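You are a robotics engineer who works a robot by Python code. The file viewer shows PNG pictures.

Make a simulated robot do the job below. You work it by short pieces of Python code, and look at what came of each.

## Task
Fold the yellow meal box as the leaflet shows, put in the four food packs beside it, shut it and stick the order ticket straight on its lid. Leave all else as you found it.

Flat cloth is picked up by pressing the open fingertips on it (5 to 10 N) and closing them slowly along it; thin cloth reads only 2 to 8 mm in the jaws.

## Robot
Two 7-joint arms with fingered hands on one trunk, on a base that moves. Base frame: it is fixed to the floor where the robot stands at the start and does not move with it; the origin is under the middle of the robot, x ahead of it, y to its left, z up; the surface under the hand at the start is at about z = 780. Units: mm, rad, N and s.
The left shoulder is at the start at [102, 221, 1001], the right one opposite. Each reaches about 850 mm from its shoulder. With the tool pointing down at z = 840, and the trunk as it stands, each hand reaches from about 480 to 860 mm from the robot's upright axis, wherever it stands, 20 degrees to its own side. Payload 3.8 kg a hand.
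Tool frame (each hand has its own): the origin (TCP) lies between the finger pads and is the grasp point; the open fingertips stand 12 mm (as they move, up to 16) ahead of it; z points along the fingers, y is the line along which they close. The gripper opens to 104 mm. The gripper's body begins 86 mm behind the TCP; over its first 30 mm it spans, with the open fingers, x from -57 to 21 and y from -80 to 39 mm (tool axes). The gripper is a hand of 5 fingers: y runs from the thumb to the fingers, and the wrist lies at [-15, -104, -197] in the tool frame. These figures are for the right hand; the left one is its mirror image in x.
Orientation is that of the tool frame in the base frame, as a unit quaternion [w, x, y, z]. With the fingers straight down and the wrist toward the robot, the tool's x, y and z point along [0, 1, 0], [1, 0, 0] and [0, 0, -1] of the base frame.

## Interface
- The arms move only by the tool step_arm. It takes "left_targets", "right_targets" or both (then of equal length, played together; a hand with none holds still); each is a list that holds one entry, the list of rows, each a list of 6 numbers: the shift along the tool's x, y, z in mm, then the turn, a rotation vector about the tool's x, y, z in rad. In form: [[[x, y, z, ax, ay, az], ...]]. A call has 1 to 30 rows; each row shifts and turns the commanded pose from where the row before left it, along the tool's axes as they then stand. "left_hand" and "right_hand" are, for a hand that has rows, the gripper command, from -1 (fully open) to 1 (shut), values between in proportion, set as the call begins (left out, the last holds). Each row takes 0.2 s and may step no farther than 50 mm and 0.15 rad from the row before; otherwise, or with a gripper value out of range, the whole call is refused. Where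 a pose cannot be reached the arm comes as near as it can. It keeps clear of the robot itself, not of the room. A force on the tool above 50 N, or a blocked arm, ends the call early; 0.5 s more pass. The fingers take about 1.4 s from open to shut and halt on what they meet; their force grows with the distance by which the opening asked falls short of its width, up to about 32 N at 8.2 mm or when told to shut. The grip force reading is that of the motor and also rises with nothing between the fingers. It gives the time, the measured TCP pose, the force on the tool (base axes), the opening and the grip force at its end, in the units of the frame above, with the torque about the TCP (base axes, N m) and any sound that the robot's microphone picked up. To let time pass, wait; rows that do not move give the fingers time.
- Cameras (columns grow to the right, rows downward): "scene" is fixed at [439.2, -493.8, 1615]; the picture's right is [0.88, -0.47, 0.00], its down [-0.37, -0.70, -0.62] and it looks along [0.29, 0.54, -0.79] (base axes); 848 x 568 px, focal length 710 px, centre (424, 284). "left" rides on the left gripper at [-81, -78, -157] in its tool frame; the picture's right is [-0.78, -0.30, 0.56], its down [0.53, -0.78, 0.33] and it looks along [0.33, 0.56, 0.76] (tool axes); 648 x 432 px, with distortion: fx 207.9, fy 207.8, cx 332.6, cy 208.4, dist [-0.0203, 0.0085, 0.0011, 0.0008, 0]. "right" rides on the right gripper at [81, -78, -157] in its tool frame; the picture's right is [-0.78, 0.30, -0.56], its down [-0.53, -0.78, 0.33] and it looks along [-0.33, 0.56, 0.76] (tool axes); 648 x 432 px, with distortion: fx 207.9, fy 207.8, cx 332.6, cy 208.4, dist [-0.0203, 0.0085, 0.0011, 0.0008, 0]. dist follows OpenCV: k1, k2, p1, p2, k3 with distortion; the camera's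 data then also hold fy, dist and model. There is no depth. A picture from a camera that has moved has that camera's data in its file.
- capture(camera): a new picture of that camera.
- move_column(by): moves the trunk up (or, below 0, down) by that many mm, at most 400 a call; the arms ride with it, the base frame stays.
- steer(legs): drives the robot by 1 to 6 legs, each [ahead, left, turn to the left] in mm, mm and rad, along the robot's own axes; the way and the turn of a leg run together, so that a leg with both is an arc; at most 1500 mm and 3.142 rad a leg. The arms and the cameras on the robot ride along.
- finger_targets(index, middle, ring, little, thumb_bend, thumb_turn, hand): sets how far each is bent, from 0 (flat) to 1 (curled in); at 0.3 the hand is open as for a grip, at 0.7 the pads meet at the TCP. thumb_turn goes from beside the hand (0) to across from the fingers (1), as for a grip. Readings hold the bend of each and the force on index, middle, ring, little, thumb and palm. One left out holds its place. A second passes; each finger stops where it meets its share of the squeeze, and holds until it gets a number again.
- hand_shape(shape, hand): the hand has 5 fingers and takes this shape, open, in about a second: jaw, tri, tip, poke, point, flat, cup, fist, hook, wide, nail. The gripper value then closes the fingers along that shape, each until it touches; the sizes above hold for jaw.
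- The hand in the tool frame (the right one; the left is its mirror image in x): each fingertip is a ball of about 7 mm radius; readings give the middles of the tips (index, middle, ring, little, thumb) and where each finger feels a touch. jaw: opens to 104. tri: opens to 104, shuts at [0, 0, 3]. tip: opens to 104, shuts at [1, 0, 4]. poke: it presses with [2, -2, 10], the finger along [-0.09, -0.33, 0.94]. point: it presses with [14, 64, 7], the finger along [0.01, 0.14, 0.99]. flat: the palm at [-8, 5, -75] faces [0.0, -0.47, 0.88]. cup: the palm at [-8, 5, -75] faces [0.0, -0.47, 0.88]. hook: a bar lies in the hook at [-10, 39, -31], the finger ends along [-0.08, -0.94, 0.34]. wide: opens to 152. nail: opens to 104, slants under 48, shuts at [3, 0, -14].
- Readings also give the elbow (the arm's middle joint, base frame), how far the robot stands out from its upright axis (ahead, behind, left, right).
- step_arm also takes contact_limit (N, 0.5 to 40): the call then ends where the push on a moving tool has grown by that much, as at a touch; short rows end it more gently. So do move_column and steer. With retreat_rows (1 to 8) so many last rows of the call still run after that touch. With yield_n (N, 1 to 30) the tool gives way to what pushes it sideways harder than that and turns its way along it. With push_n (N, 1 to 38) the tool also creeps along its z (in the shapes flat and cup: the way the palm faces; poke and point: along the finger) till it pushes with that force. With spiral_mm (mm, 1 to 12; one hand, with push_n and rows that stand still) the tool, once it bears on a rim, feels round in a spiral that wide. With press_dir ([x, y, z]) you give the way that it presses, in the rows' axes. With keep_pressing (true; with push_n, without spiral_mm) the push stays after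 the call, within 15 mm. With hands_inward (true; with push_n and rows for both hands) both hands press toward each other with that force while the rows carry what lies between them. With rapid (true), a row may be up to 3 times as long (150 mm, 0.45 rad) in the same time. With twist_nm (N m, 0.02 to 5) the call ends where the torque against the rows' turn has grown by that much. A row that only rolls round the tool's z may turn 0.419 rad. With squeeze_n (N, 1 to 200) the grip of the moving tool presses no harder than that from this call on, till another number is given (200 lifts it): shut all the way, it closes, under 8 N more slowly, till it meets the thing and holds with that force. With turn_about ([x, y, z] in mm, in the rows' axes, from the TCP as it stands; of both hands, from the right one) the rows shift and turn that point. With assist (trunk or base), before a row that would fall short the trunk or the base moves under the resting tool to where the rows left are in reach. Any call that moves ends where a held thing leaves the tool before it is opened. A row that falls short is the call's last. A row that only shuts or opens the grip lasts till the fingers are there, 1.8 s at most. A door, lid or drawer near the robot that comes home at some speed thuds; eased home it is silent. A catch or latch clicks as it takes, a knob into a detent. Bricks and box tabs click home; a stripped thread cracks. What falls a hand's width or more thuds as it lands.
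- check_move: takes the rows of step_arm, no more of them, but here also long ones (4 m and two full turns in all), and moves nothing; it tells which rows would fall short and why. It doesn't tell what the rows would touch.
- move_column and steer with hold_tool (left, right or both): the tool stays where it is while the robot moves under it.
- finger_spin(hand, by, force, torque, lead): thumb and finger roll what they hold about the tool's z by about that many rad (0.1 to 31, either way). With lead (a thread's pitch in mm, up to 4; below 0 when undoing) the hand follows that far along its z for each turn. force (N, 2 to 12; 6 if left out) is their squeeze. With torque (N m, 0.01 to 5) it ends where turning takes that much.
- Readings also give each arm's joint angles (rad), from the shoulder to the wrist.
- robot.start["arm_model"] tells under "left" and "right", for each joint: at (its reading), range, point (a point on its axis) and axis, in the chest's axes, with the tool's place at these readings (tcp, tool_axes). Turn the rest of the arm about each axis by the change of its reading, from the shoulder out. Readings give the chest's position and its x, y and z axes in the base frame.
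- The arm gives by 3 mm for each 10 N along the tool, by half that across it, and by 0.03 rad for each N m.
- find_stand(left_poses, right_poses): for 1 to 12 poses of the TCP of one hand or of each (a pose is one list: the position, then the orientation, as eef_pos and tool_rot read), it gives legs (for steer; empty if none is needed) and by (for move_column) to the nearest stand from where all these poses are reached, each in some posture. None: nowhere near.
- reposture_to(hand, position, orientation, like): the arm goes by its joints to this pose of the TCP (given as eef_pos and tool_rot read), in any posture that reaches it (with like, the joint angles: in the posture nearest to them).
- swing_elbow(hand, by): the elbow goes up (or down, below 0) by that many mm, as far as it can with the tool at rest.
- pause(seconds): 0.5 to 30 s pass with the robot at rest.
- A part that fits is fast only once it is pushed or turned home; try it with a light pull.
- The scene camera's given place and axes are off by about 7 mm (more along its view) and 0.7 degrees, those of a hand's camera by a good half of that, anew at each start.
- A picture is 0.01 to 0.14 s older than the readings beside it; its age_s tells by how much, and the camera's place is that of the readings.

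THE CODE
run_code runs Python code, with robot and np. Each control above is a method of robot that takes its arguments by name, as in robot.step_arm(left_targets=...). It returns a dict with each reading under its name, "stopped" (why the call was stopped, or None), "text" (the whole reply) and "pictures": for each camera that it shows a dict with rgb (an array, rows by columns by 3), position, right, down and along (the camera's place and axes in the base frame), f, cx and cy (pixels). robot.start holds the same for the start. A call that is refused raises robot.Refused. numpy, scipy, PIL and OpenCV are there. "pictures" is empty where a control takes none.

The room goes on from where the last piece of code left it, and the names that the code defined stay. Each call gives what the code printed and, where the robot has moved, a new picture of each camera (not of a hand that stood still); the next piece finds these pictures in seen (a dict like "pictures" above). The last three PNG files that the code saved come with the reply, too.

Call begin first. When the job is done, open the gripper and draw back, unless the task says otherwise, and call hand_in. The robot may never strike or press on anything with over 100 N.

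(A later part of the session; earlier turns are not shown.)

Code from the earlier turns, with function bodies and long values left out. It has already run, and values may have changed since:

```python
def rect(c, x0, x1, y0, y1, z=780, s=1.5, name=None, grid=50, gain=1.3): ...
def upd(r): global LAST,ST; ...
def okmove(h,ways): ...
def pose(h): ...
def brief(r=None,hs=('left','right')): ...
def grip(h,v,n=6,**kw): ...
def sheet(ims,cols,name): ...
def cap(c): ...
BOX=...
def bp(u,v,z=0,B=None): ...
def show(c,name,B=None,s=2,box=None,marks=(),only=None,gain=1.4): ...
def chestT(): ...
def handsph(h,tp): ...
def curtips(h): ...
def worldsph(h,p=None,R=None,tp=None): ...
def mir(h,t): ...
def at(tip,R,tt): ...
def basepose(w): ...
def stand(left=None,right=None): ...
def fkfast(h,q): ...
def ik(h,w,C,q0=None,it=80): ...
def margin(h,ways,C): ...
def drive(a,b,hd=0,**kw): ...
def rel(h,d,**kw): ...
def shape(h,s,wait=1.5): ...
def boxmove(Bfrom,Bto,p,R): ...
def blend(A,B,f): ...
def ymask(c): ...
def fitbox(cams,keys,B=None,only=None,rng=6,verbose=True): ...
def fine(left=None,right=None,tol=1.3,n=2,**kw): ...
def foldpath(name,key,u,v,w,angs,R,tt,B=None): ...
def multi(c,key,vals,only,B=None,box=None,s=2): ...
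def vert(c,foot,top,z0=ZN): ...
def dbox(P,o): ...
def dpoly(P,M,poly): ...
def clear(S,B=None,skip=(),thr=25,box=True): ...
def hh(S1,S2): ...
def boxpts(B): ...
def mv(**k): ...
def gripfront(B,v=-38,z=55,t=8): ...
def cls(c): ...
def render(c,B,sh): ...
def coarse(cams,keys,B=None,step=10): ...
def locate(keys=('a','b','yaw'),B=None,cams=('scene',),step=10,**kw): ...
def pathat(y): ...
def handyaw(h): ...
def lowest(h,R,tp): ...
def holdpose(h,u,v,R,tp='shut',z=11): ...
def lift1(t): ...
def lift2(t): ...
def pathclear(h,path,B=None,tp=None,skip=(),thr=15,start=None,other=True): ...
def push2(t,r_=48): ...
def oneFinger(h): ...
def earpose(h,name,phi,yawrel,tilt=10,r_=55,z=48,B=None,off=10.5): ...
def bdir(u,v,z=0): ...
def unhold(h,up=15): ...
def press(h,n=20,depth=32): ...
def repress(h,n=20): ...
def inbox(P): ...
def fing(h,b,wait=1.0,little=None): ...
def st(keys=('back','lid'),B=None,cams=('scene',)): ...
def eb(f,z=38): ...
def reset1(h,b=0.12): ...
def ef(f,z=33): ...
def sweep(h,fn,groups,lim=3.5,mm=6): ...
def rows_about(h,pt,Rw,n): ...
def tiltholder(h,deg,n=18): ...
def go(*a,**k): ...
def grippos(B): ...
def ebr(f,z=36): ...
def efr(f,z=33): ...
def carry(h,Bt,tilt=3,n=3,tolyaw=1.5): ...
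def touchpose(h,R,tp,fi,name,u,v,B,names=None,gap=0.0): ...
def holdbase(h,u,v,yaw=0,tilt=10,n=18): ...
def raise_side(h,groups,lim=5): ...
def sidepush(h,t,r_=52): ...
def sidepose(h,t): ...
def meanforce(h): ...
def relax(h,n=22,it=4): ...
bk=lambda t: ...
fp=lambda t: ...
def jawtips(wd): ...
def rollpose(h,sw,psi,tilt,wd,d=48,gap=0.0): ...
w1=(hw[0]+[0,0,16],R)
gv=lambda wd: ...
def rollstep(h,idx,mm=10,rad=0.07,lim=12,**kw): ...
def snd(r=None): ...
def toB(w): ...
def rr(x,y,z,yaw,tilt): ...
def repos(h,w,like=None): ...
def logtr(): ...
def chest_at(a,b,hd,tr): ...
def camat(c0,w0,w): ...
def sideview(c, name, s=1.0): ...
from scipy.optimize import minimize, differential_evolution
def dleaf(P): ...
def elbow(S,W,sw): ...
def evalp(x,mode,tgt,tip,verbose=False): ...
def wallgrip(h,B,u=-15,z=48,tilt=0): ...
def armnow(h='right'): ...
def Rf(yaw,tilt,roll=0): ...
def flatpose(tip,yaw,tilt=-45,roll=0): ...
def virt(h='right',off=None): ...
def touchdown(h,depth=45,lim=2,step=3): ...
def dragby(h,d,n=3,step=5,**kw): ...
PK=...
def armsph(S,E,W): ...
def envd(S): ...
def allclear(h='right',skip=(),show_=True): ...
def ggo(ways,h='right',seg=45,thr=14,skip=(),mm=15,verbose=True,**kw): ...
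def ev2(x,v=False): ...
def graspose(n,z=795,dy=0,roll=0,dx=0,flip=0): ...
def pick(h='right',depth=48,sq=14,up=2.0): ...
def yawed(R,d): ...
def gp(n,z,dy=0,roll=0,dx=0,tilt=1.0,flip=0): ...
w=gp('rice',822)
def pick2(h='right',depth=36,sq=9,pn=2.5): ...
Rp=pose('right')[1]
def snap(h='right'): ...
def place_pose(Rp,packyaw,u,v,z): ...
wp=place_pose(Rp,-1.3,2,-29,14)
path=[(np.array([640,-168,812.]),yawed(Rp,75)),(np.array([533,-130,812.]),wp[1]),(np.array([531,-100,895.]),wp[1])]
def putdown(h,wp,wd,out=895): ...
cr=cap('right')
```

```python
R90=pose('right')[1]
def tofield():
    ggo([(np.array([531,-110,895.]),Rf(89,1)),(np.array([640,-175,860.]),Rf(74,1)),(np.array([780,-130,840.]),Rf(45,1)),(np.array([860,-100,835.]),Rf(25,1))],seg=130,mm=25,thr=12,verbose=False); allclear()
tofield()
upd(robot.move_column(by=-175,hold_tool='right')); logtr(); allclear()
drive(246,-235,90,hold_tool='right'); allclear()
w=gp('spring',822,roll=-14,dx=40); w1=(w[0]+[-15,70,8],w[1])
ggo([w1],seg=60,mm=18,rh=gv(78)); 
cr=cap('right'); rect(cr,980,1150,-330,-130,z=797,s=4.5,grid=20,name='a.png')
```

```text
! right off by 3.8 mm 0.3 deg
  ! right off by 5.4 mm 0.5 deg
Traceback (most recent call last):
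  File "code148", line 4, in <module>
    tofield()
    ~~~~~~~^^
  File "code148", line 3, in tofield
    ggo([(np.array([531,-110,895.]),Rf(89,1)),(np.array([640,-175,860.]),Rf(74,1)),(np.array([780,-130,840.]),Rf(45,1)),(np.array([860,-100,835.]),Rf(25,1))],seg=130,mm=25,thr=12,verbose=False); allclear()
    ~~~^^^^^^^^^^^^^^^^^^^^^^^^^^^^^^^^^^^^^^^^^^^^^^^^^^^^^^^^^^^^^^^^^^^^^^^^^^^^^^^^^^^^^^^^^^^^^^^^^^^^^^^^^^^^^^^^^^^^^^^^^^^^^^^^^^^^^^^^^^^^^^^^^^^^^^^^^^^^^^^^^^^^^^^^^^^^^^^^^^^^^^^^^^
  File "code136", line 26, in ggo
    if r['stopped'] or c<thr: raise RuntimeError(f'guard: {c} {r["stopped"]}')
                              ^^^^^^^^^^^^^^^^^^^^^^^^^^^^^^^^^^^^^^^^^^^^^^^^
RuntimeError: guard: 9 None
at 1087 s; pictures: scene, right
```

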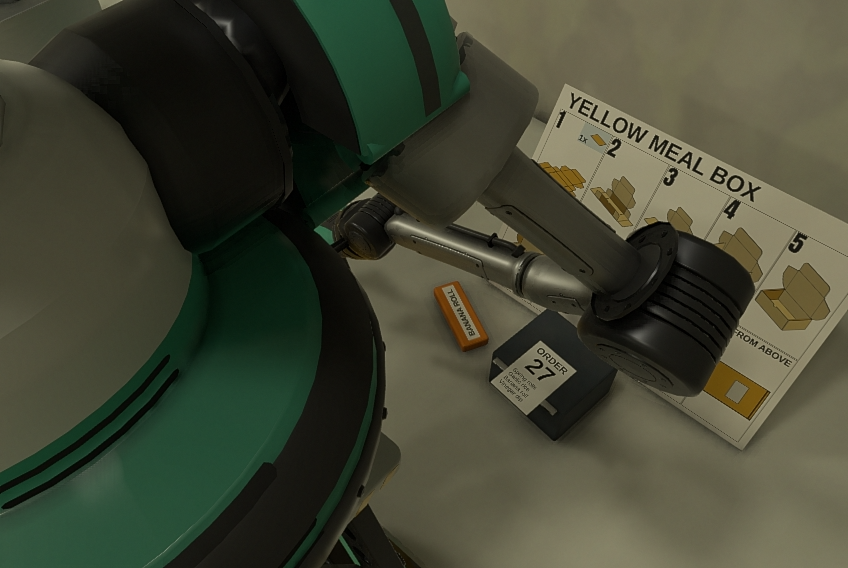

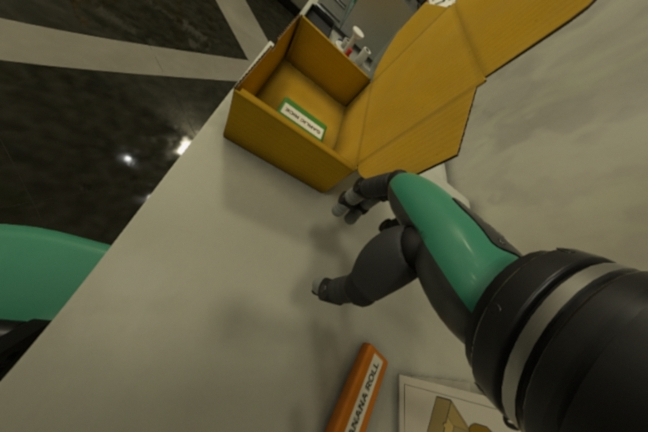

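```python
p,R=pose('right')
ggo([(p+[0,-35,-35],R),(np.array([650,-185,835.]),Rf(74,1)),(np.array([790,-140,832.]),Rf(45,1)),(np.array([860,-100,835.]),Rf(25,1))],seg=100,mm=22,thr=12)
upd(robot.move_column(by=-175,hold_tool='right')); logtr(); allclear()
drive(246,-235,90,hold_tool='right'); allclear()
w=gp('spring',822,roll=-14,dx=40); w1=(w[0]+[-15,70,8],w[1])
ggo([w1],seg=60,mm=18,rh=gv(78)); 
cr=cap('right'); rect(cr,980,1150,-330,-130,z=797,s=4.5,grid=20,name='a.png')
```

```text
E [ 560. -564. 1214.] W [ 588. -289. 1036.] L 365 {'h_dR': 57} [-1.05, 0.28, 0.23, 2.08, 0.26, -0.42, 0.18]
  E [ 575. -559. 1216.] W [ 636. -294. 1031.] L 387 {} [-1.04, 0.33, 0.33, 2.0, 0.36, -0.4, 0.24]
  ! right off by 5.3 mm 0.2 deg
  E [ 566. -545. 1193.] W [ 664. -278. 1027.] L 405 {} [-0.94, 0.29, 0.41, 1.92, 0.35, -0.47, 0.3]
  ! right off by 5.2 mm 0.2 deg
  E [ 558. -519. 1165.] W [ 689. -249. 1030.] L 420 {'h_dR': 67} [-0.8, 0.25, 0.49, 1.86, 0.3, -0.58, 0.37]
  E [ 562. -489. 1144.] W [ 725. -228. 1028.] L 446 {'h_dR': 51} [-0.66, 0.26, 0.56, 1.74, 0.27, -0.66, 0.44]
  E [ 560. -449. 1122.] W [ 747. -194. 1030.] L 466 {'h_dR': 61} [-0.5, 0.25, 0.62, 1.64, 0.16, -0.77, 0.54]
  E [ 563. -407. 1109.] W [ 768. -161. 1034.] L 489 {} [-0.34, 0.26, 0.66, 1.53, 0.03, -0.85, 0.64]
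[-273.  183.] [  -4.4   -2.2 1203.6] 5.0 [328.0, 363.0, 531.0, 679.0] None
  E [ 592. -428.  960.] W [ 768. -160. 1033.] L 373 {'a_printer': 39} [-0.44, 0.35, 0.87, 2.05, 0.27, -1.31, 0.6]
at [ 248.2 -240.9   89.8] None
  E [ 535. -389.  984.] W [ 769. -162. 1033.] L 346 {} [-0.67, 0.13, 1.1, 2.16, 0.48, -1.17, 0.41]
  E [ 569. -366.  978.] W [ 807. -145. 1034.] L 381 {'a_printer': 63} [-0.59, 0.26, 1.11, 2.02, 0.38, -1.25, 0.5]
  ! right off by 3.3 mm 0.5 deg
  E [ 602. -341.  979.] W [ 848. -129. 1032.] L 422 {'a_printer': 60} [-0.52, 0.38, 1.11, 1.85, 0.27, -1.33, 0.58]
  E [ 639. -315.  990.] W [ 893. -109. 1030.] L 468 {} [-0.45, 0.53, 1.08, 1.64, 0.18, -1.36, 0.67]
  E [ 673. -278. 1005.] W [ 941.  -88. 1026.] L 517 {'h_wall': 38} [-0.35, 0.69, 1.03, 1.38, 0.1, -1.39, 0.75]
at 1104 s; pictures: scene, right, left, a.png
```

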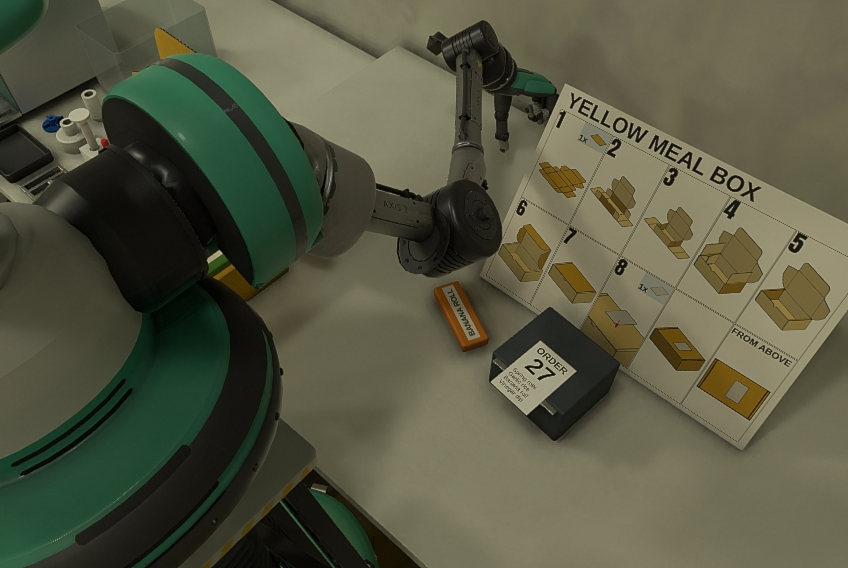

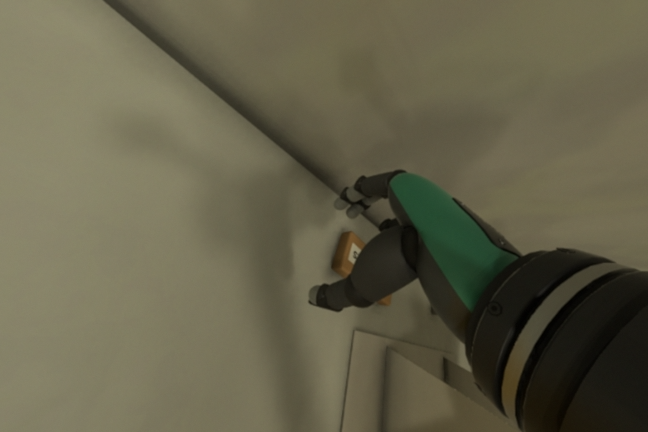

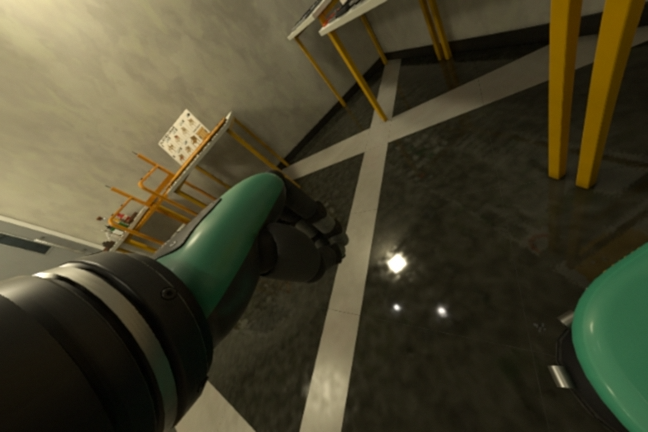

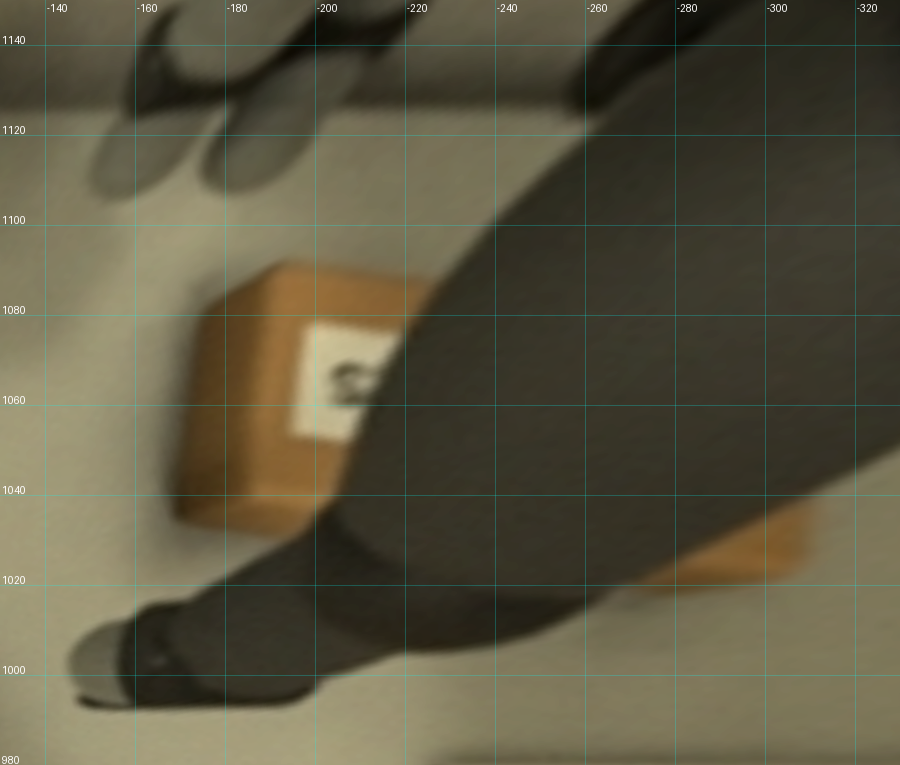

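```python
w=gp('spring',822,roll=-14,dx=40)
ggo([w],seg=35,mm=12); fine(right=w)
pick2(sq=7,pn=2.0); allclear()
p,R=pose('right')
ggo([(p+[-10,75,2.5],R),(p+[-60,150,2.5],R)],seg=60,mm=10,skip=())
print(LAST['right_touch'],LAST['right_width'])
r=grip('right',gv(78),6); p,R=pose('right'); go(right=(p+[0,0,35],R),mm=10,quiet=True)
ggo((pose('right')[0]+[-30,-50,25],Rf(0,0,4)),seg=50)
cr=cap('right'); rect(cr,920,1100,-190,0,z=799,s=4.5,grid=20,name='a.png')
```

```text
E [ 670. -287. 1005.] W [ 948. -111. 1022.] L 520 {'h_wall': 32} [-0.38, 0.67, 1.08, 1.36, 0.11, -1.35, 0.71]
  E [ 666. -297. 1005.] W [ 953. -136. 1018.] L 522 {'h_wall': 27, 'a_leaf': 55} [-0.42, 0.64, 1.13, 1.35, 0.13, -1.31, 0.67]
  E [ 664. -304. 1007.] W [ 958. -157. 1017.] L 525 {'h_wall': 22, 'a_leaf': 38, 'h_leaf': 55} [-0.44, 0.63, 1.17, 1.33, 0.14, -1.27, 0.64]
t 1111.1 stopped: stopped in row 12 (right hand): the force on the tool changed by as much as was asked; the commanded pose now lies on the row's line, as far along as the tool got
  right [1060.9 -205.8  794. ] z [-0.01 -0.24 -0.97] y [ 0.99 -0.13  0.02] F [ 0.3 -0.1  0.2] w 77.9 ff [0.1, 0.1, 0.1, 0.0, 0.0, 0.1]
  > stops so far: 1
  > stopped in row 12 (right hand): the force on the tool changed by as much as was asked; the commanded pose now lies on the row's line, as far along as the tool got
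  tips [[1107.9, -203.5, 788.8], [1105.2, -221.7, 794.6], [1051.4, -214.5, 853.7]]
t 1114.1 stopped: None
  right [1061.4 -207.   794.9] z [-0.01 -0.24 -0.97] y [ 0.99 -0.13  0.02] F [-0.3 -0.2  1.9] w 50.3 ff [6.2, 3.5, 0.0, 0.1, 6.3, 0.0]
  > stops so far: 1
  tips [[1095.0, -204.5, 790.6], [1093.2, -221.2, 793.3], [1028.6, -204.1, 791.9]] [[10.8, 30.9, 7.5], [-9.3, 26.9, 4.3], None, None, [0.0, -27.6, 3.2]]
  E [ 659. -300. 1001.] W [ 956. -160.  988.] L 534 {'h_wall': 29, 'a_leaf': 33, 'h_leaf': 55} [-0.42, 0.61, 1.13, 1.27, 0.12, -1.2, 0.66]
  ! right off by 3.3 mm 0.2 deg
  E [ 663. -284.  997.] W [ 950. -124.  988.] L 533 {'h_wall': 35, 'a_leaf': 61} [-0.35, 0.64, 1.06, 1.28, 0.08, -1.25, 0.71]
  E [ 672. -262.  998.] W [949. -85. 993.] L 537 {'h_wall': 39} [-0.27, 0.68, 0.98, 1.26, 0.04, -1.3, 0.75]
  E [ 664. -253.  988.] W [921. -47. 993.] L 522 {'h_wall': 66} [-0.22, 0.65, 0.9, 1.35, -0.0, -1.38, 0.81]
  E [ 661. -241.  983.] W [897. -11. 990.] L 515 {} [-0.18, 0.64, 0.8, 1.39, -0.04, -1.44, 0.9]
[[8.1, 27.1, 4.2], [-9.2, 26.7, 4.3], None, None, [-0.3, -28.4, 2.7]] 50.1
  E [ 636. -281.  973.] W [ 881.  -72. 1042.] L 461 {} [-0.3, 0.52, 1.04, 1.67, 0.1, -1.45, 0.76]
  E [ 605. -315.  965.] W [ 867. -135. 1052.] L 430 {'a_printer': 56} [-0.39, 0.38, 1.19, 1.81, 0.28, -1.35, 0.66]
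at 1125 s; pictures: scene, right, a.png
```

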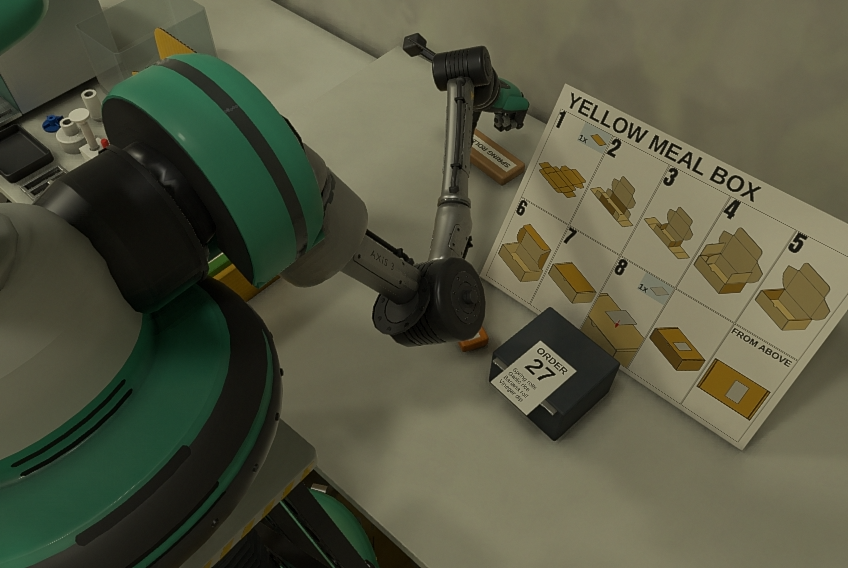

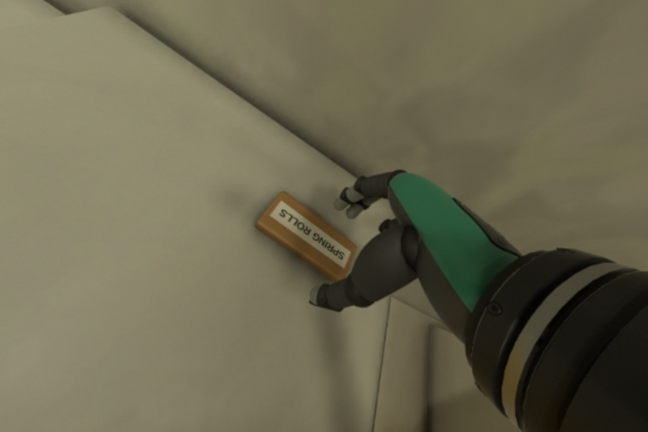

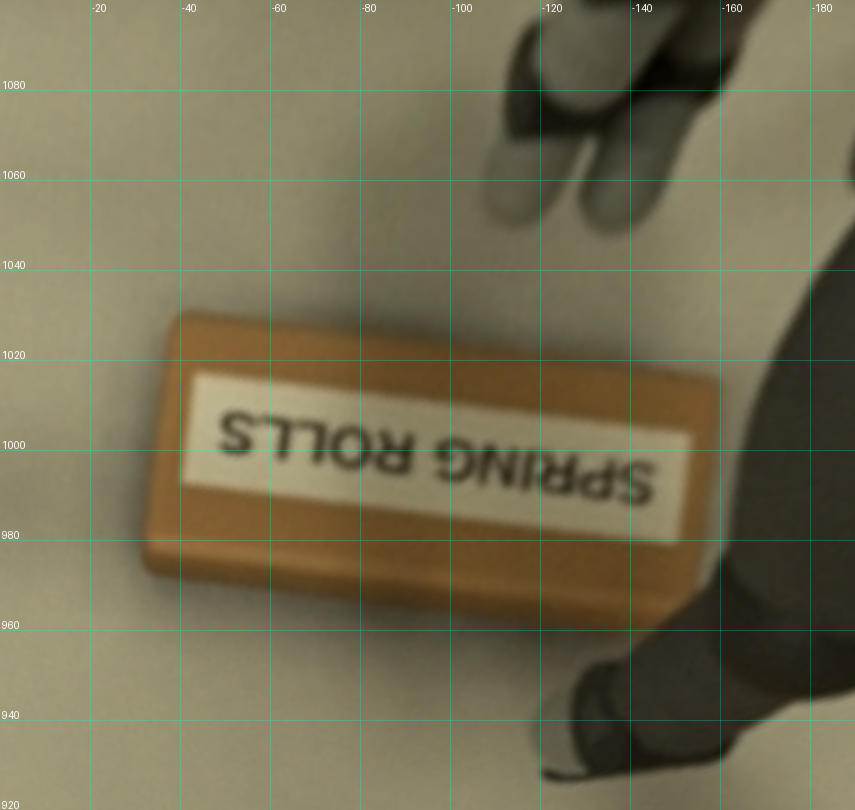

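```python
PK['spring'].update(c=(998,-97),yaw=-7,L=123,W=53)
w=gp('spring',822); ggo(w,seg=90,mm=15); fine(right=w)
pick2(sq=10)
p,R=pose('right'); go(right=(p+[0,0,13],R),mm=4,quiet=True); ims=[snap()]
upd(robot.pause(seconds=3)); brief(LAST,('right',)); print(LAST['right_touch']); ims.append(snap())
Rp=pose('right')[1]
ggo([(np.array([890,-90,806.]),yawed(Rp,25))],seg=130,mm=12,rad=0.06)
upd(robot.move_column(by=90,hold_tool='right')); allclear()
drive(245,-345,90,hold_tool='right'); allclear()
upd(robot.move_column(by=85,hold_tool='right')); logtr(); allclear(); ims.append(snap()); print(LAST['right_touch'])
sheet(ims,3,'a.png')
```

```text
E [ 626. -286.  967.] W [ 891.  -99. 1019.] L 470 {} [-0.31, 0.47, 1.09, 1.62, 0.12, -1.33, 0.78]
t 1130.2 stopped: stopped in row 12 (right hand): the force on the tool changed by as much as was asked; the commanded pose now lies on the row's line, as far along as the tool got
  right [997.2 -97.8 791.8] z [ 0.02  0.   -1.  ] y [ 0.99 -0.12  0.02] F [-0.7  0.7  0.3] w 77.3 ff [0.1, 0.0, 0.0, 0.0, 0.5, 0.1]
  > stops so far: 1
  > stopped in row 12 (right hand): the force on the tool changed by as much as was asked; the commanded pose now lies on the row's line, as far along as the tool got
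  tips [[1043.8, -94.2, 788.7], [1041.6, -111.9, 788.3], [984.9, -121.9, 846.2]]
t 1133.6 stopped: None
  right [997.3 -97.8 792.2] z [ 0.01 -0.   -1.  ] y [ 0.99 -0.12  0.01] F [-0.1 -0.8  2.4] w 48.9 ff [4.7, 5.1, 0.1, 0.2, 11.6, 0.0]
  > stops so far: 1
  tips [[1029.3, -92.7, 788.2], [1027.7, -109.6, 788.8], [963.3, -93.0, 789.1]] [[9.3, 26.0, 3.6], [-7.8, 26.2, 4.6], None, None, [1.3, -30.9, 5.0]]
t 1137.8 stopped: None
  right [996.8 -97.7 803.9] z [ 0.01 -0.   -1.  ] y [ 0.99 -0.12  0.01] F [ 0.2  0.2 -1.1] w 49.1 ff [4.5, 4.8, 0.0, 0.0, 9.5, 0.0]
  > stops so far: 1
[[9.2, 25.9, 4.3], [-7.3, 26.9, 4.1], None, None, [0.3, -29.0, 3.1]]
  E [ 581. -321.  957.] W [ 839. -120.  999.] L 428 {'a_printer': 50} [-0.41, 0.3, 1.07, 1.82, 0.21, -1.23, 0.64]
  E [ 551. -353.  963.] W [ 794. -134. 1005.] L 385 {'a_printer': 58} [-0.52, 0.19, 1.05, 2.0, 0.32, -1.19, 0.5]
  E [ 542. -341. 1038.] W [ 795. -133. 1003.] L 446 {} [-0.48, 0.17, 0.92, 1.74, 0.18, -0.96, 0.52]
at [ 247.3 -344.4   90. ] None
  E [ 564. -371. 1021.] W [ 793. -136. 1003.] L 478 {} [-0.21, 0.27, 0.78, 1.58, -0.0, -1.04, 0.61]
[-452.    5.] [ -27.5    0.  1380.4] 0.02 [328.0, 360.0, 535.0, 712.0] None
  E [ 566. -348. 1104.] W [ 795. -134. 1003.] L 537 {} [-0.14, 0.27, 0.73, 1.26, -0.1, -0.79, 0.67]
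[[8.5, 26.4, 4.0], [-8.6, 26.0, 4.3], None, None, [0.3, -29.6, 2.9]]
at 1148 s; pictures: scene, right, left, a.png
```

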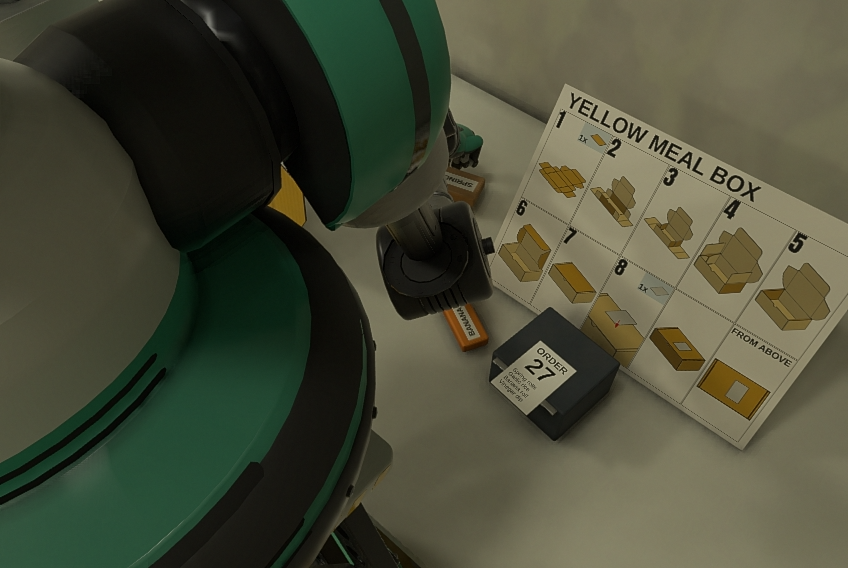

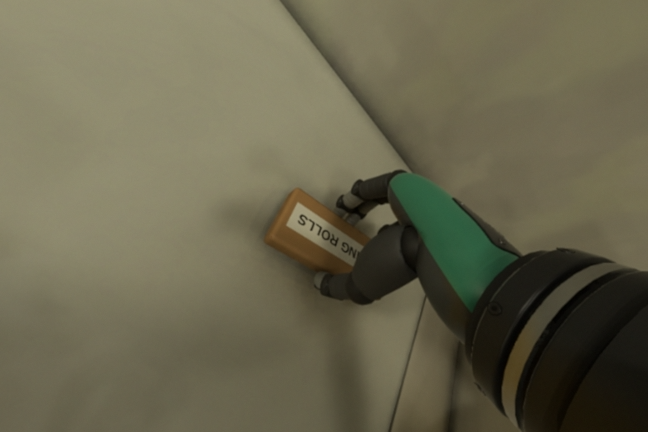

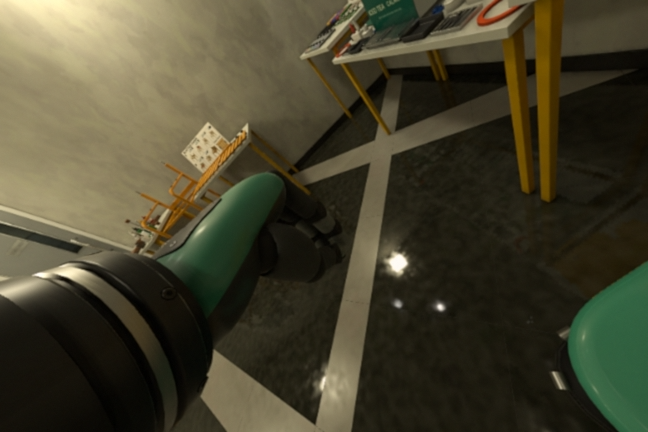

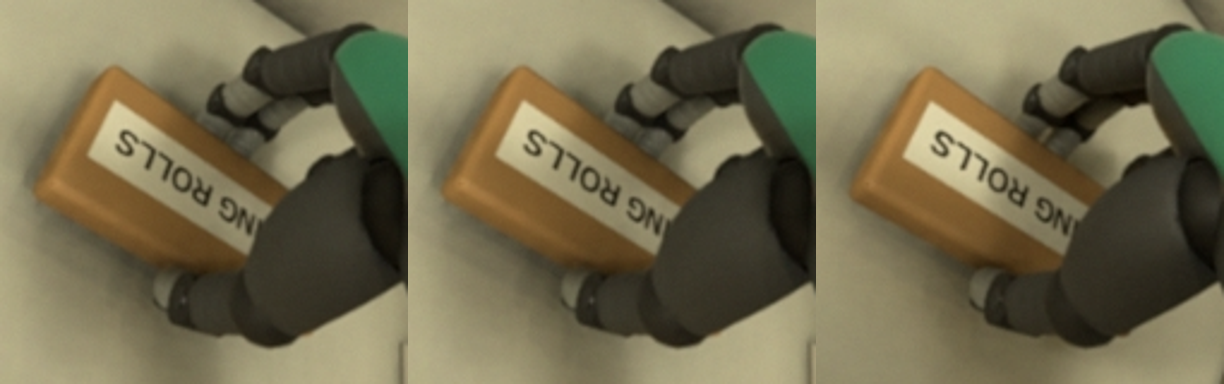

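```python
wp=place_pose(Rp,-7,11,47,14); print(pathclear('right',[wp],start=(wp[0]+[0,0,100],wp[1]),skip=('base','table'),thr=30))
path=[(np.array([775,-125,812.]),yawed(Rp,55)),(np.array([640,-168,814.]),yawed(Rp,81)),(np.array([533,-135,814.]),wp[1]),(np.array([529,-105,895.]),wp[1])]
ggo(path,seg=100,mm=12,rad=0.06,thr=12,verbose=False); print(LAST['right_touch'])
ggo((np.r_[wp[0][:2]+[-8,0],895],wp[1]),seg=140,mm=12,thr=10)
cr=cap('right'); show(cr,'a.png',BOX,s=2); print(LAST['right_touch'])
```

```text
{'lid': 19, 'iL': 9, 'tL': 11, 'tuck': 26, 'eBL': 13, 'sL': 17, 'eFL': 17, 'back': 20}
  ! right off by 3.2 mm 0.3 deg
[[9.0, 25.8, 4.2], [-8.3, 25.8, 4.5], None, None, [-1.7, -29.0, 3.8]]
  E [ 553. -414. 1112.] W [ 546.  -85. 1092.] L 387 {'h_sR': 29, 'h_lid': 33, 'h_dR': 41, 'h_tuck': 42, 'a_tuck': 65} [-0.4, 0.29, 0.08, 2.0, 0.24, -0.94, 0.09]
  E [ 549. -290. 1101.] W [ 547.   40. 1090.] L 478 {'a_tuck': 34, 'h_lid': 37, 'h_tuck': 41, 'h_dL': 50, 'a_lid': 61} [0.05, 0.28, -0.03, 1.58, 0.25, -0.96, 0.06]
[[8.8, 25.9, 4.4], [-7.5, 26.2, 4.2], None, None, [0.3, -29.1, 2.8]]
at 1165 s; pictures: scene, right, a.png
```

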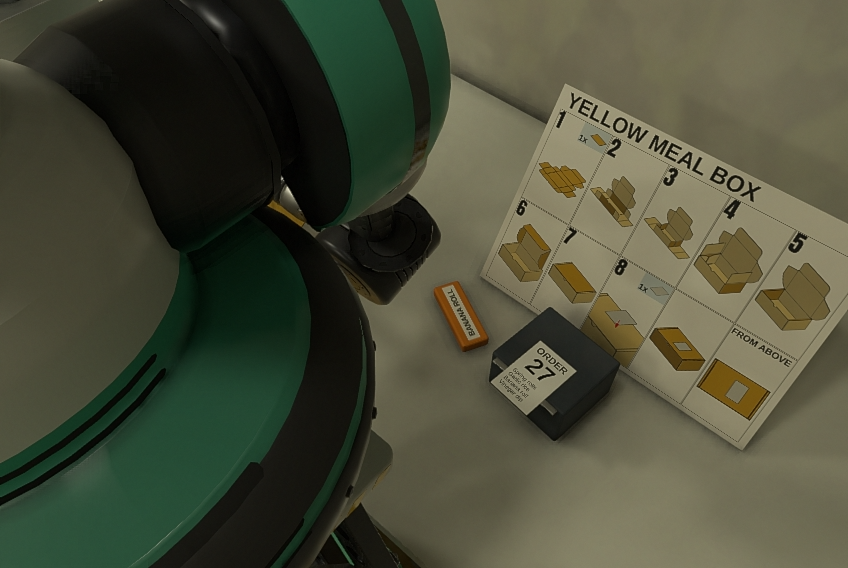

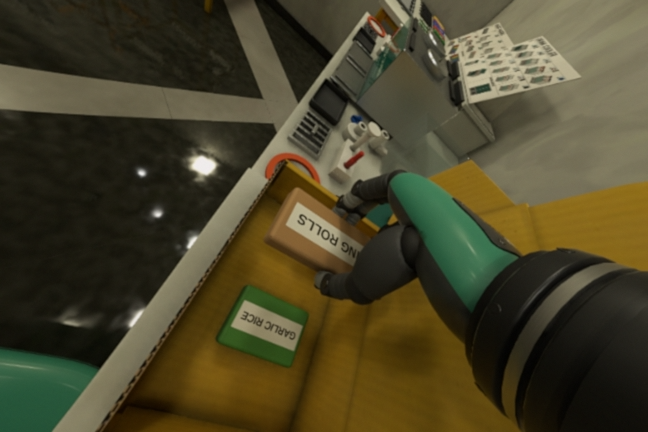

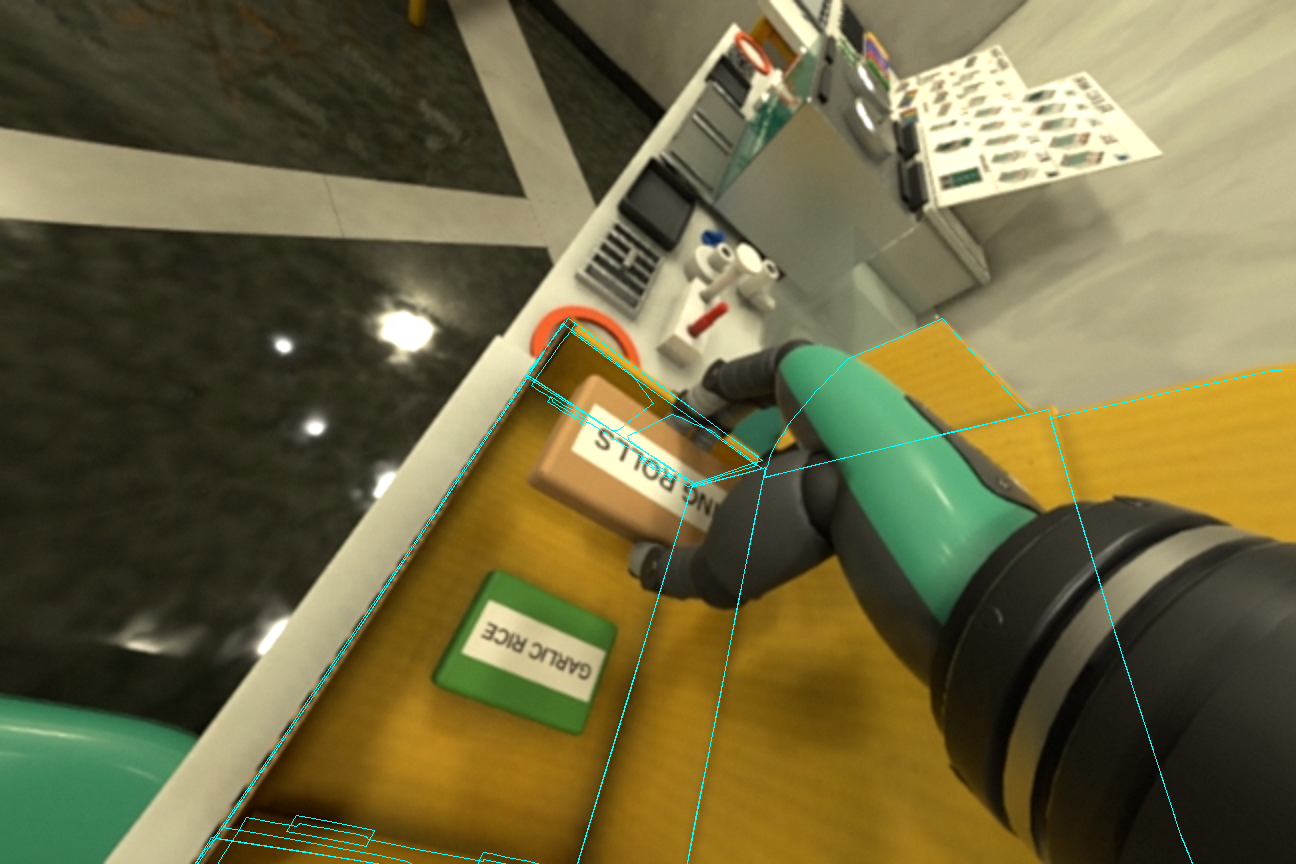

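```python
wp=place_pose(Rp,-7,11,49,14)
putdown('right',wp,57)
cr=cap('right'); rect(cr,440,620,-30,230,z=801,s=4,grid=20,name='a.png')
def tofield():
    ggo([(np.array([529,-110,895.]),Rf(89,1)),(np.array([560,-175,850.]),Rf(85,1)),(np.array([650,-185,835.]),Rf(74,1)),(np.array([790,-140,832.]),Rf(45,1)),(np.array([860,-100,835.]),Rf(25,1))],seg=130,mm=25,thr=12,verbose=False); allclear()
tofield()
```

```text
t 1172.3 stopped: stopped in row 9 (right hand): the force on the tool changed by as much as was asked; the commanded pose now lies on the row's line, as far along as the tool got
  right [541.6 149.4 795.4] z [-0.    0.01 -1.  ] y [0.02 1.   0.01] F [ 0.2 -0.7  0.4] w 48.8 ff [4.4, 5.8, 0.1, 0.0, 9.8, 0.0]
  > stops so far: 1
  > stopped in row 9 (right hand): the force on the tool changed by as much as was asked; the commanded pose now lies on the row's line, as far along as the tool got
  tips [[533.4, 180.9, 791.4], [551.9, 180.0, 791.6], [565.5, 143.3, 861.4]]
t 1174.6 stopped: None
  right [541.7 149.  795.4] z [-0.    0.01 -1.  ] y [0.02 1.   0.01] F [ 0.3 -0.3  0. ] w 57.0 ff [0.0, 0.0, 0.0, 0.0, 0.0, 0.1]
  > stops so far: 1
  ! right off by 3.2 mm 0.0 deg
  ! right off by 3.1 mm 0.5 deg
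  ! right off by 3.1 mm 0.6 deg
  ! right off by 3.3 mm 0.4 deg
  ! right off by 3.2 mm 0.3 deg
  E [ 556. -395. 1108.] W [ 771. -157. 1031.] L 495 {} [-0.31, 0.24, 0.69, 1.5, 0.03, -0.83, 0.59]
at 1189 s; pictures: scene, right, a.png
```

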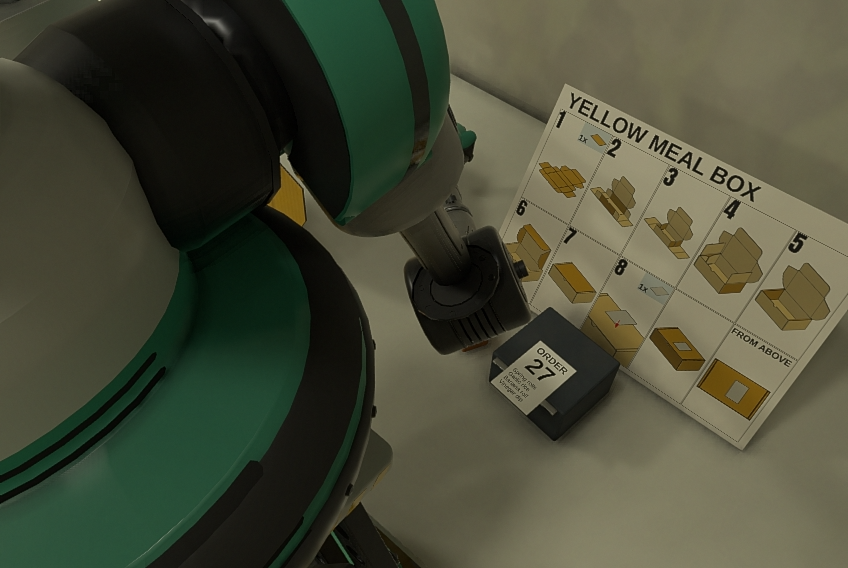

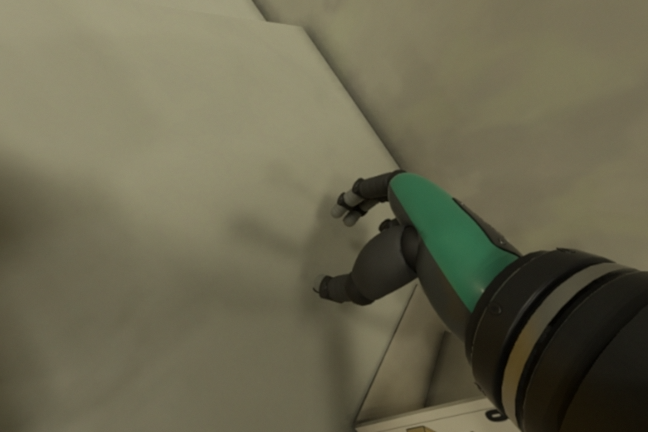

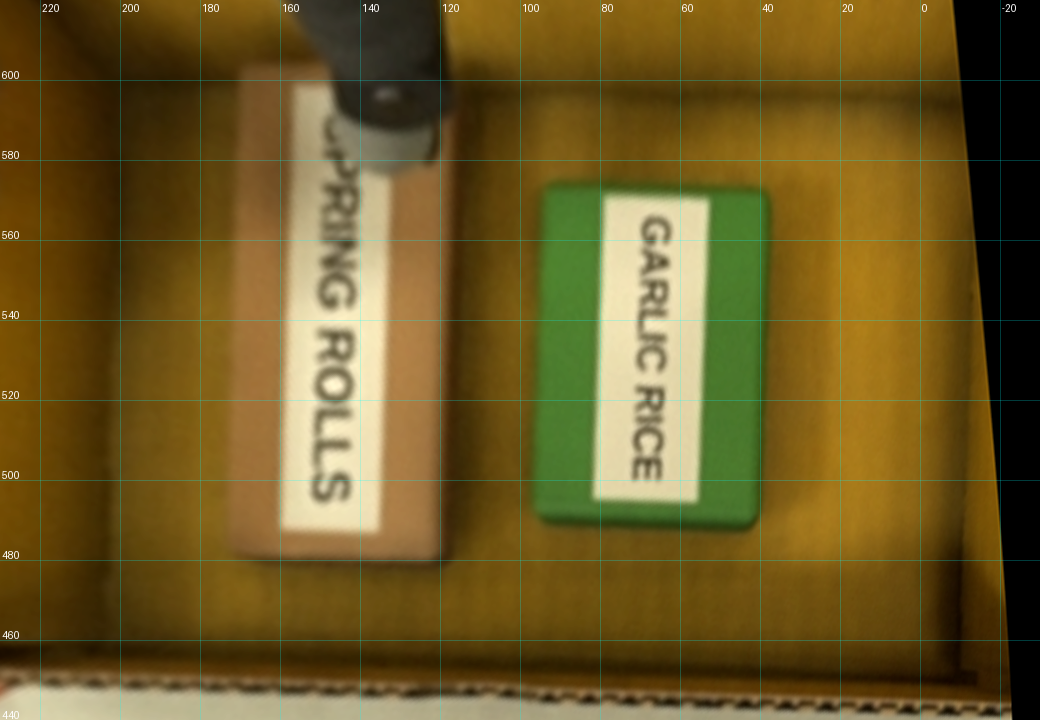

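```python
def ev2(x,v=False,sw=-80,tip=(1080,-562,790)):
    yaw,tilt,roll,sz=x
    return evalp([yaw,tilt,roll,sw,-362,sz,471],'flat',tip,(-11,106,-18),v)
for sw in (-60,-90,-130):
  for yw in (-35,-45,-55):
    r=differential_evolution(lambda x:ev2([yw,*x],sw=sw),[(-55,-20),(-10,10),(1150,1385)],maxiter=25,popsize=10,seed=1,polish=False); ev2([yw,*r.x],True,sw)
ggo((np.array([880,-90,900.]),Rf(0,-15)),seg=100,mm=25)
shape('right','flat',1.0)
upd(robot.move_column(by=-120,hold_tool='right')); logtr()
ggo(flatpose((1020,-130,840),-40,-36,0),seg=70,mm=20)
```

```text
[ -35.  -37.   -7.  -60. -362. 1179.  471.] {'leaf': 25, 'supp': 45, 'wall': 37, 'rwall': 228, 'printer': 236, 'reach': 25, 'table': 44, 'j6': 80} W [1042. -512. 1059.] E [ 730. -500. 1161.] L 603
[ -45.  -36.    5.  -60. -362. 1236.  471.] {'leaf': 24, 'supp': 32, 'wall': 29, 'rwall': 234, 'printer': 234, 'reach': 24, 'table': 44, 'j6': 104} W [1022. -530. 1058.] E [ 722. -509. 1190.] L 603
[ -55.  -30.    2.  -60. -362. 1267.  471.] {'leaf': 21, 'supp': 30, 'wall': 21, 'rwall': 245, 'printer': 230, 'reach': 22, 'table': 44, 'j6': 115} W [1020. -492. 1050.] E [ 727. -490. 1200.] L 604
[ -35.  -37.   -9.  -90. -362. 1187.  471.] {'leaf': 18, 'supp': 46, 'wall': 36, 'rwall': 228, 'printer': 203, 'reach': 18, 'table': 44, 'j6': 67} W [1045. -509. 1059.] E [ 723. -500. 1127.] L 606
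[ -45.  -36.   -7.  -90. -362. 1192.  471.] {'leaf': 18, 'supp': 45, 'wall': 18, 'rwall': 234, 'printer': 204, 'reach': 18, 'table': 44, 'j6': 70} W [1045. -503. 1057.] E [ 724. -497. 1128.] L 607
[ -55.  -37.    9.  -90. -362. 1258.  471.] {'leaf': 16, 'supp': 31, 'wall': 17, 'rwall': 241, 'printer': 233, 'reach': 16, 'table': 44, 'j6': 100} W [1019. -529. 1057.] E [ 709. -507. 1163.] L 607
[ -35.  -37.   -7. -130. -362. 1211.  471.] {'leaf': 11, 'supp': 44, 'wall': 36, 'rwall': 228, 'printer': 176, 'reach': 11, 'table': 44, 'j6': 60} W [1042. -515. 1059.] E [ 717. -478. 1100.] L 610
[ -45.  -37.   -4. -130. -362. 1213.  471.] {'leaf': 11, 'supp': 43, 'wall': 19, 'rwall': 234, 'printer': 177, 'reach': 11, 'table': 44, 'j6': 63} W [1042. -513. 1059.] E [ 717. -477. 1101.] L 610
[ -55.  -38.    5. -130. -362. 1242.  471.] {'leaf': 9, 'supp': 37, 'wall': 9, 'rwall': 240, 'printer': 194, 'reach': 9, 'table': 44, 'j6': 77} W [1030. -526. 1059.] E [ 710. -481. 1118.] L 611
  E [ 561. -377. 1107.] W [ 786. -141. 1062.] L 491 {} [-0.24, 0.26, 0.74, 1.52, 0.03, -1.04, 0.66]
  E [ 573. -354. 1108.] W [ 806. -122. 1091.] L 494 {} [-0.15, 0.3, 0.78, 1.5, 0.03, -1.22, 0.72]
  E [ 590. -329. 1115.] W [ 833. -107. 1119.] L 504 {} [-0.06, 0.36, 0.81, 1.45, 0.03, -1.4, 0.77]
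[-330.  126.] [-1.6600e+01  1.0000e+00  1.2596e+03] 2.5 [328.0, 360.0, 533.0, 753.0] None
  E [ 627. -296. 1013.] W [ 868.  -98. 1120.] L 479 {} [0.07, 0.5, 0.91, 1.58, 0.08, -1.78, 0.83]
  E [ 640. -273. 1025.] W [ 902.  -95. 1116.] L 510 {} [0.18, 0.55, 0.94, 1.42, 0.07, -1.8, 0.91]
  E [ 654. -253. 1042.] W [ 933.  -94. 1114.] L 538 {} [0.28, 0.61, 0.97, 1.25, 0.04, -1.8, 1.03]
  E [ 674. -233. 1069.] W [ 969.  -92. 1108.] L 572 {} [0.4, 0.7, 0.98, 1.01, 0.03, -1.77, 1.15]
at 1199 s; pictures: scene, right, left
```

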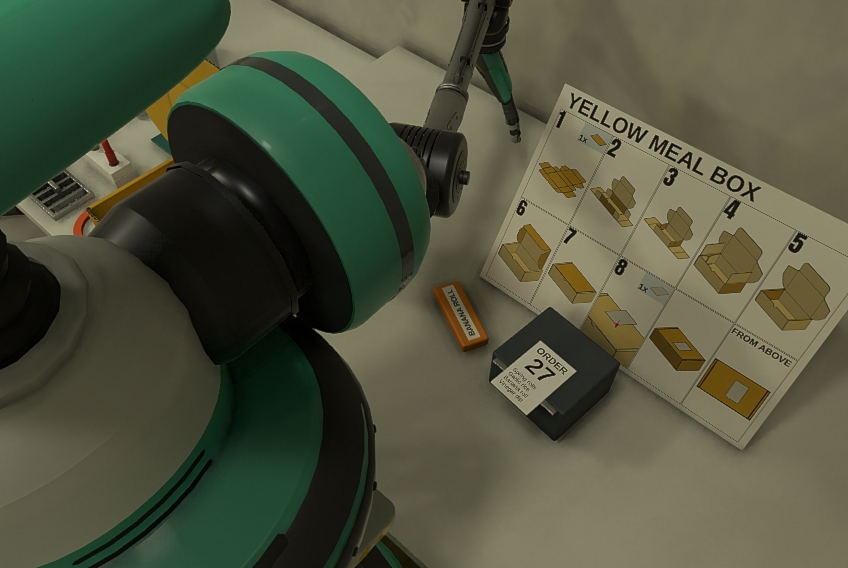

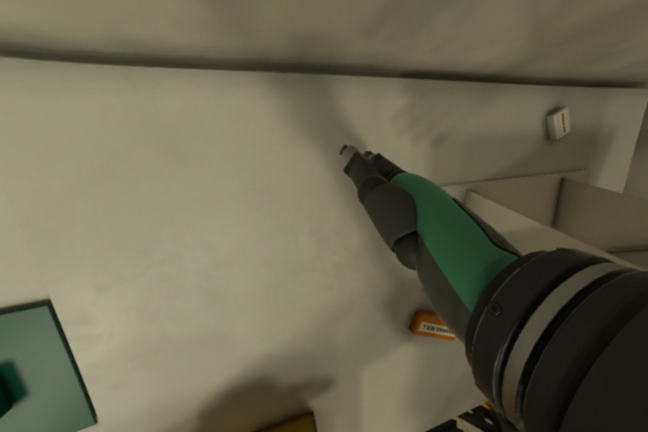

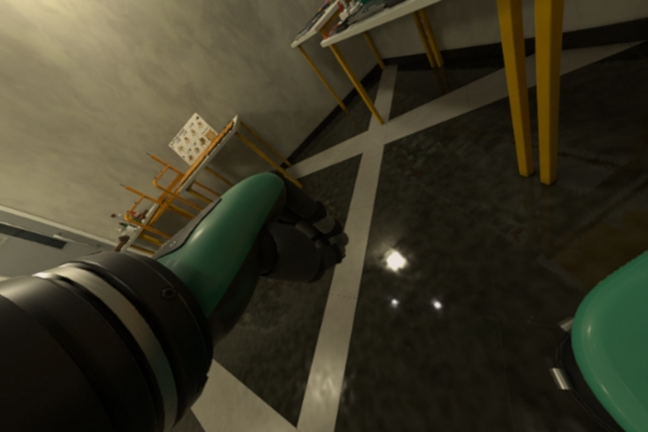

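```python
drive(249,-380,90); allclear()
def pl(a,b,z,yaw=-45,tilt=-36,roll=3): return flatpose((a,b,z),yaw,tilt,roll)
ggo(pl(1072,-215,845),seg=50,mm=15)
def swing(by=200):
    r=upd(robot.swing_elbow(hand='right',by=by)); print('  swing',r['stopped'],[l for l in r['text'].split('\n') if 'reach' in l]); allclear()
swing(200)
upd(robot.pause(seconds=2)); allclear()
```

```text
at [ 247.6 -378.5   90.3] None
  E [ 674. -268. 1068.] W [ 969. -126. 1106.] L 572 {} [0.4, 0.7, 0.98, 1.01, 0.03, -1.77, 1.15]
  E [ 689. -275. 1082.] W [ 993. -152. 1109.] L 582 {'h_wall': 63, 'a_leaf': 66} [0.4, 0.76, 1.03, 0.92, 0.03, -1.72, 1.14]
  ! right off by 3.3 mm 0.3 deg
  E [ 705. -281. 1101.] W [1017. -176. 1114.] L 595 {'h_wall': 34, 'a_leaf': 57} [0.4, 0.85, 1.07, 0.79, 0.03, -1.65, 1.14]
  swing None ['right hand out of reach, approached as far as the arm can: row 1']
  E [ 718. -201. 1252.] W [1015. -175. 1113.] L 595 {'h_wall': 35} [1.68, 0.94, 2.29, 0.8, -2.18, -1.03, 0.82]
  E [ 718. -202. 1252.] W [1016. -175. 1113.] L 595 {'h_wall': 34} [1.68, 0.94, 2.29, 0.79, -2.17, -1.03, 0.82]
at 1207 s; pictures: scene, right, left
```

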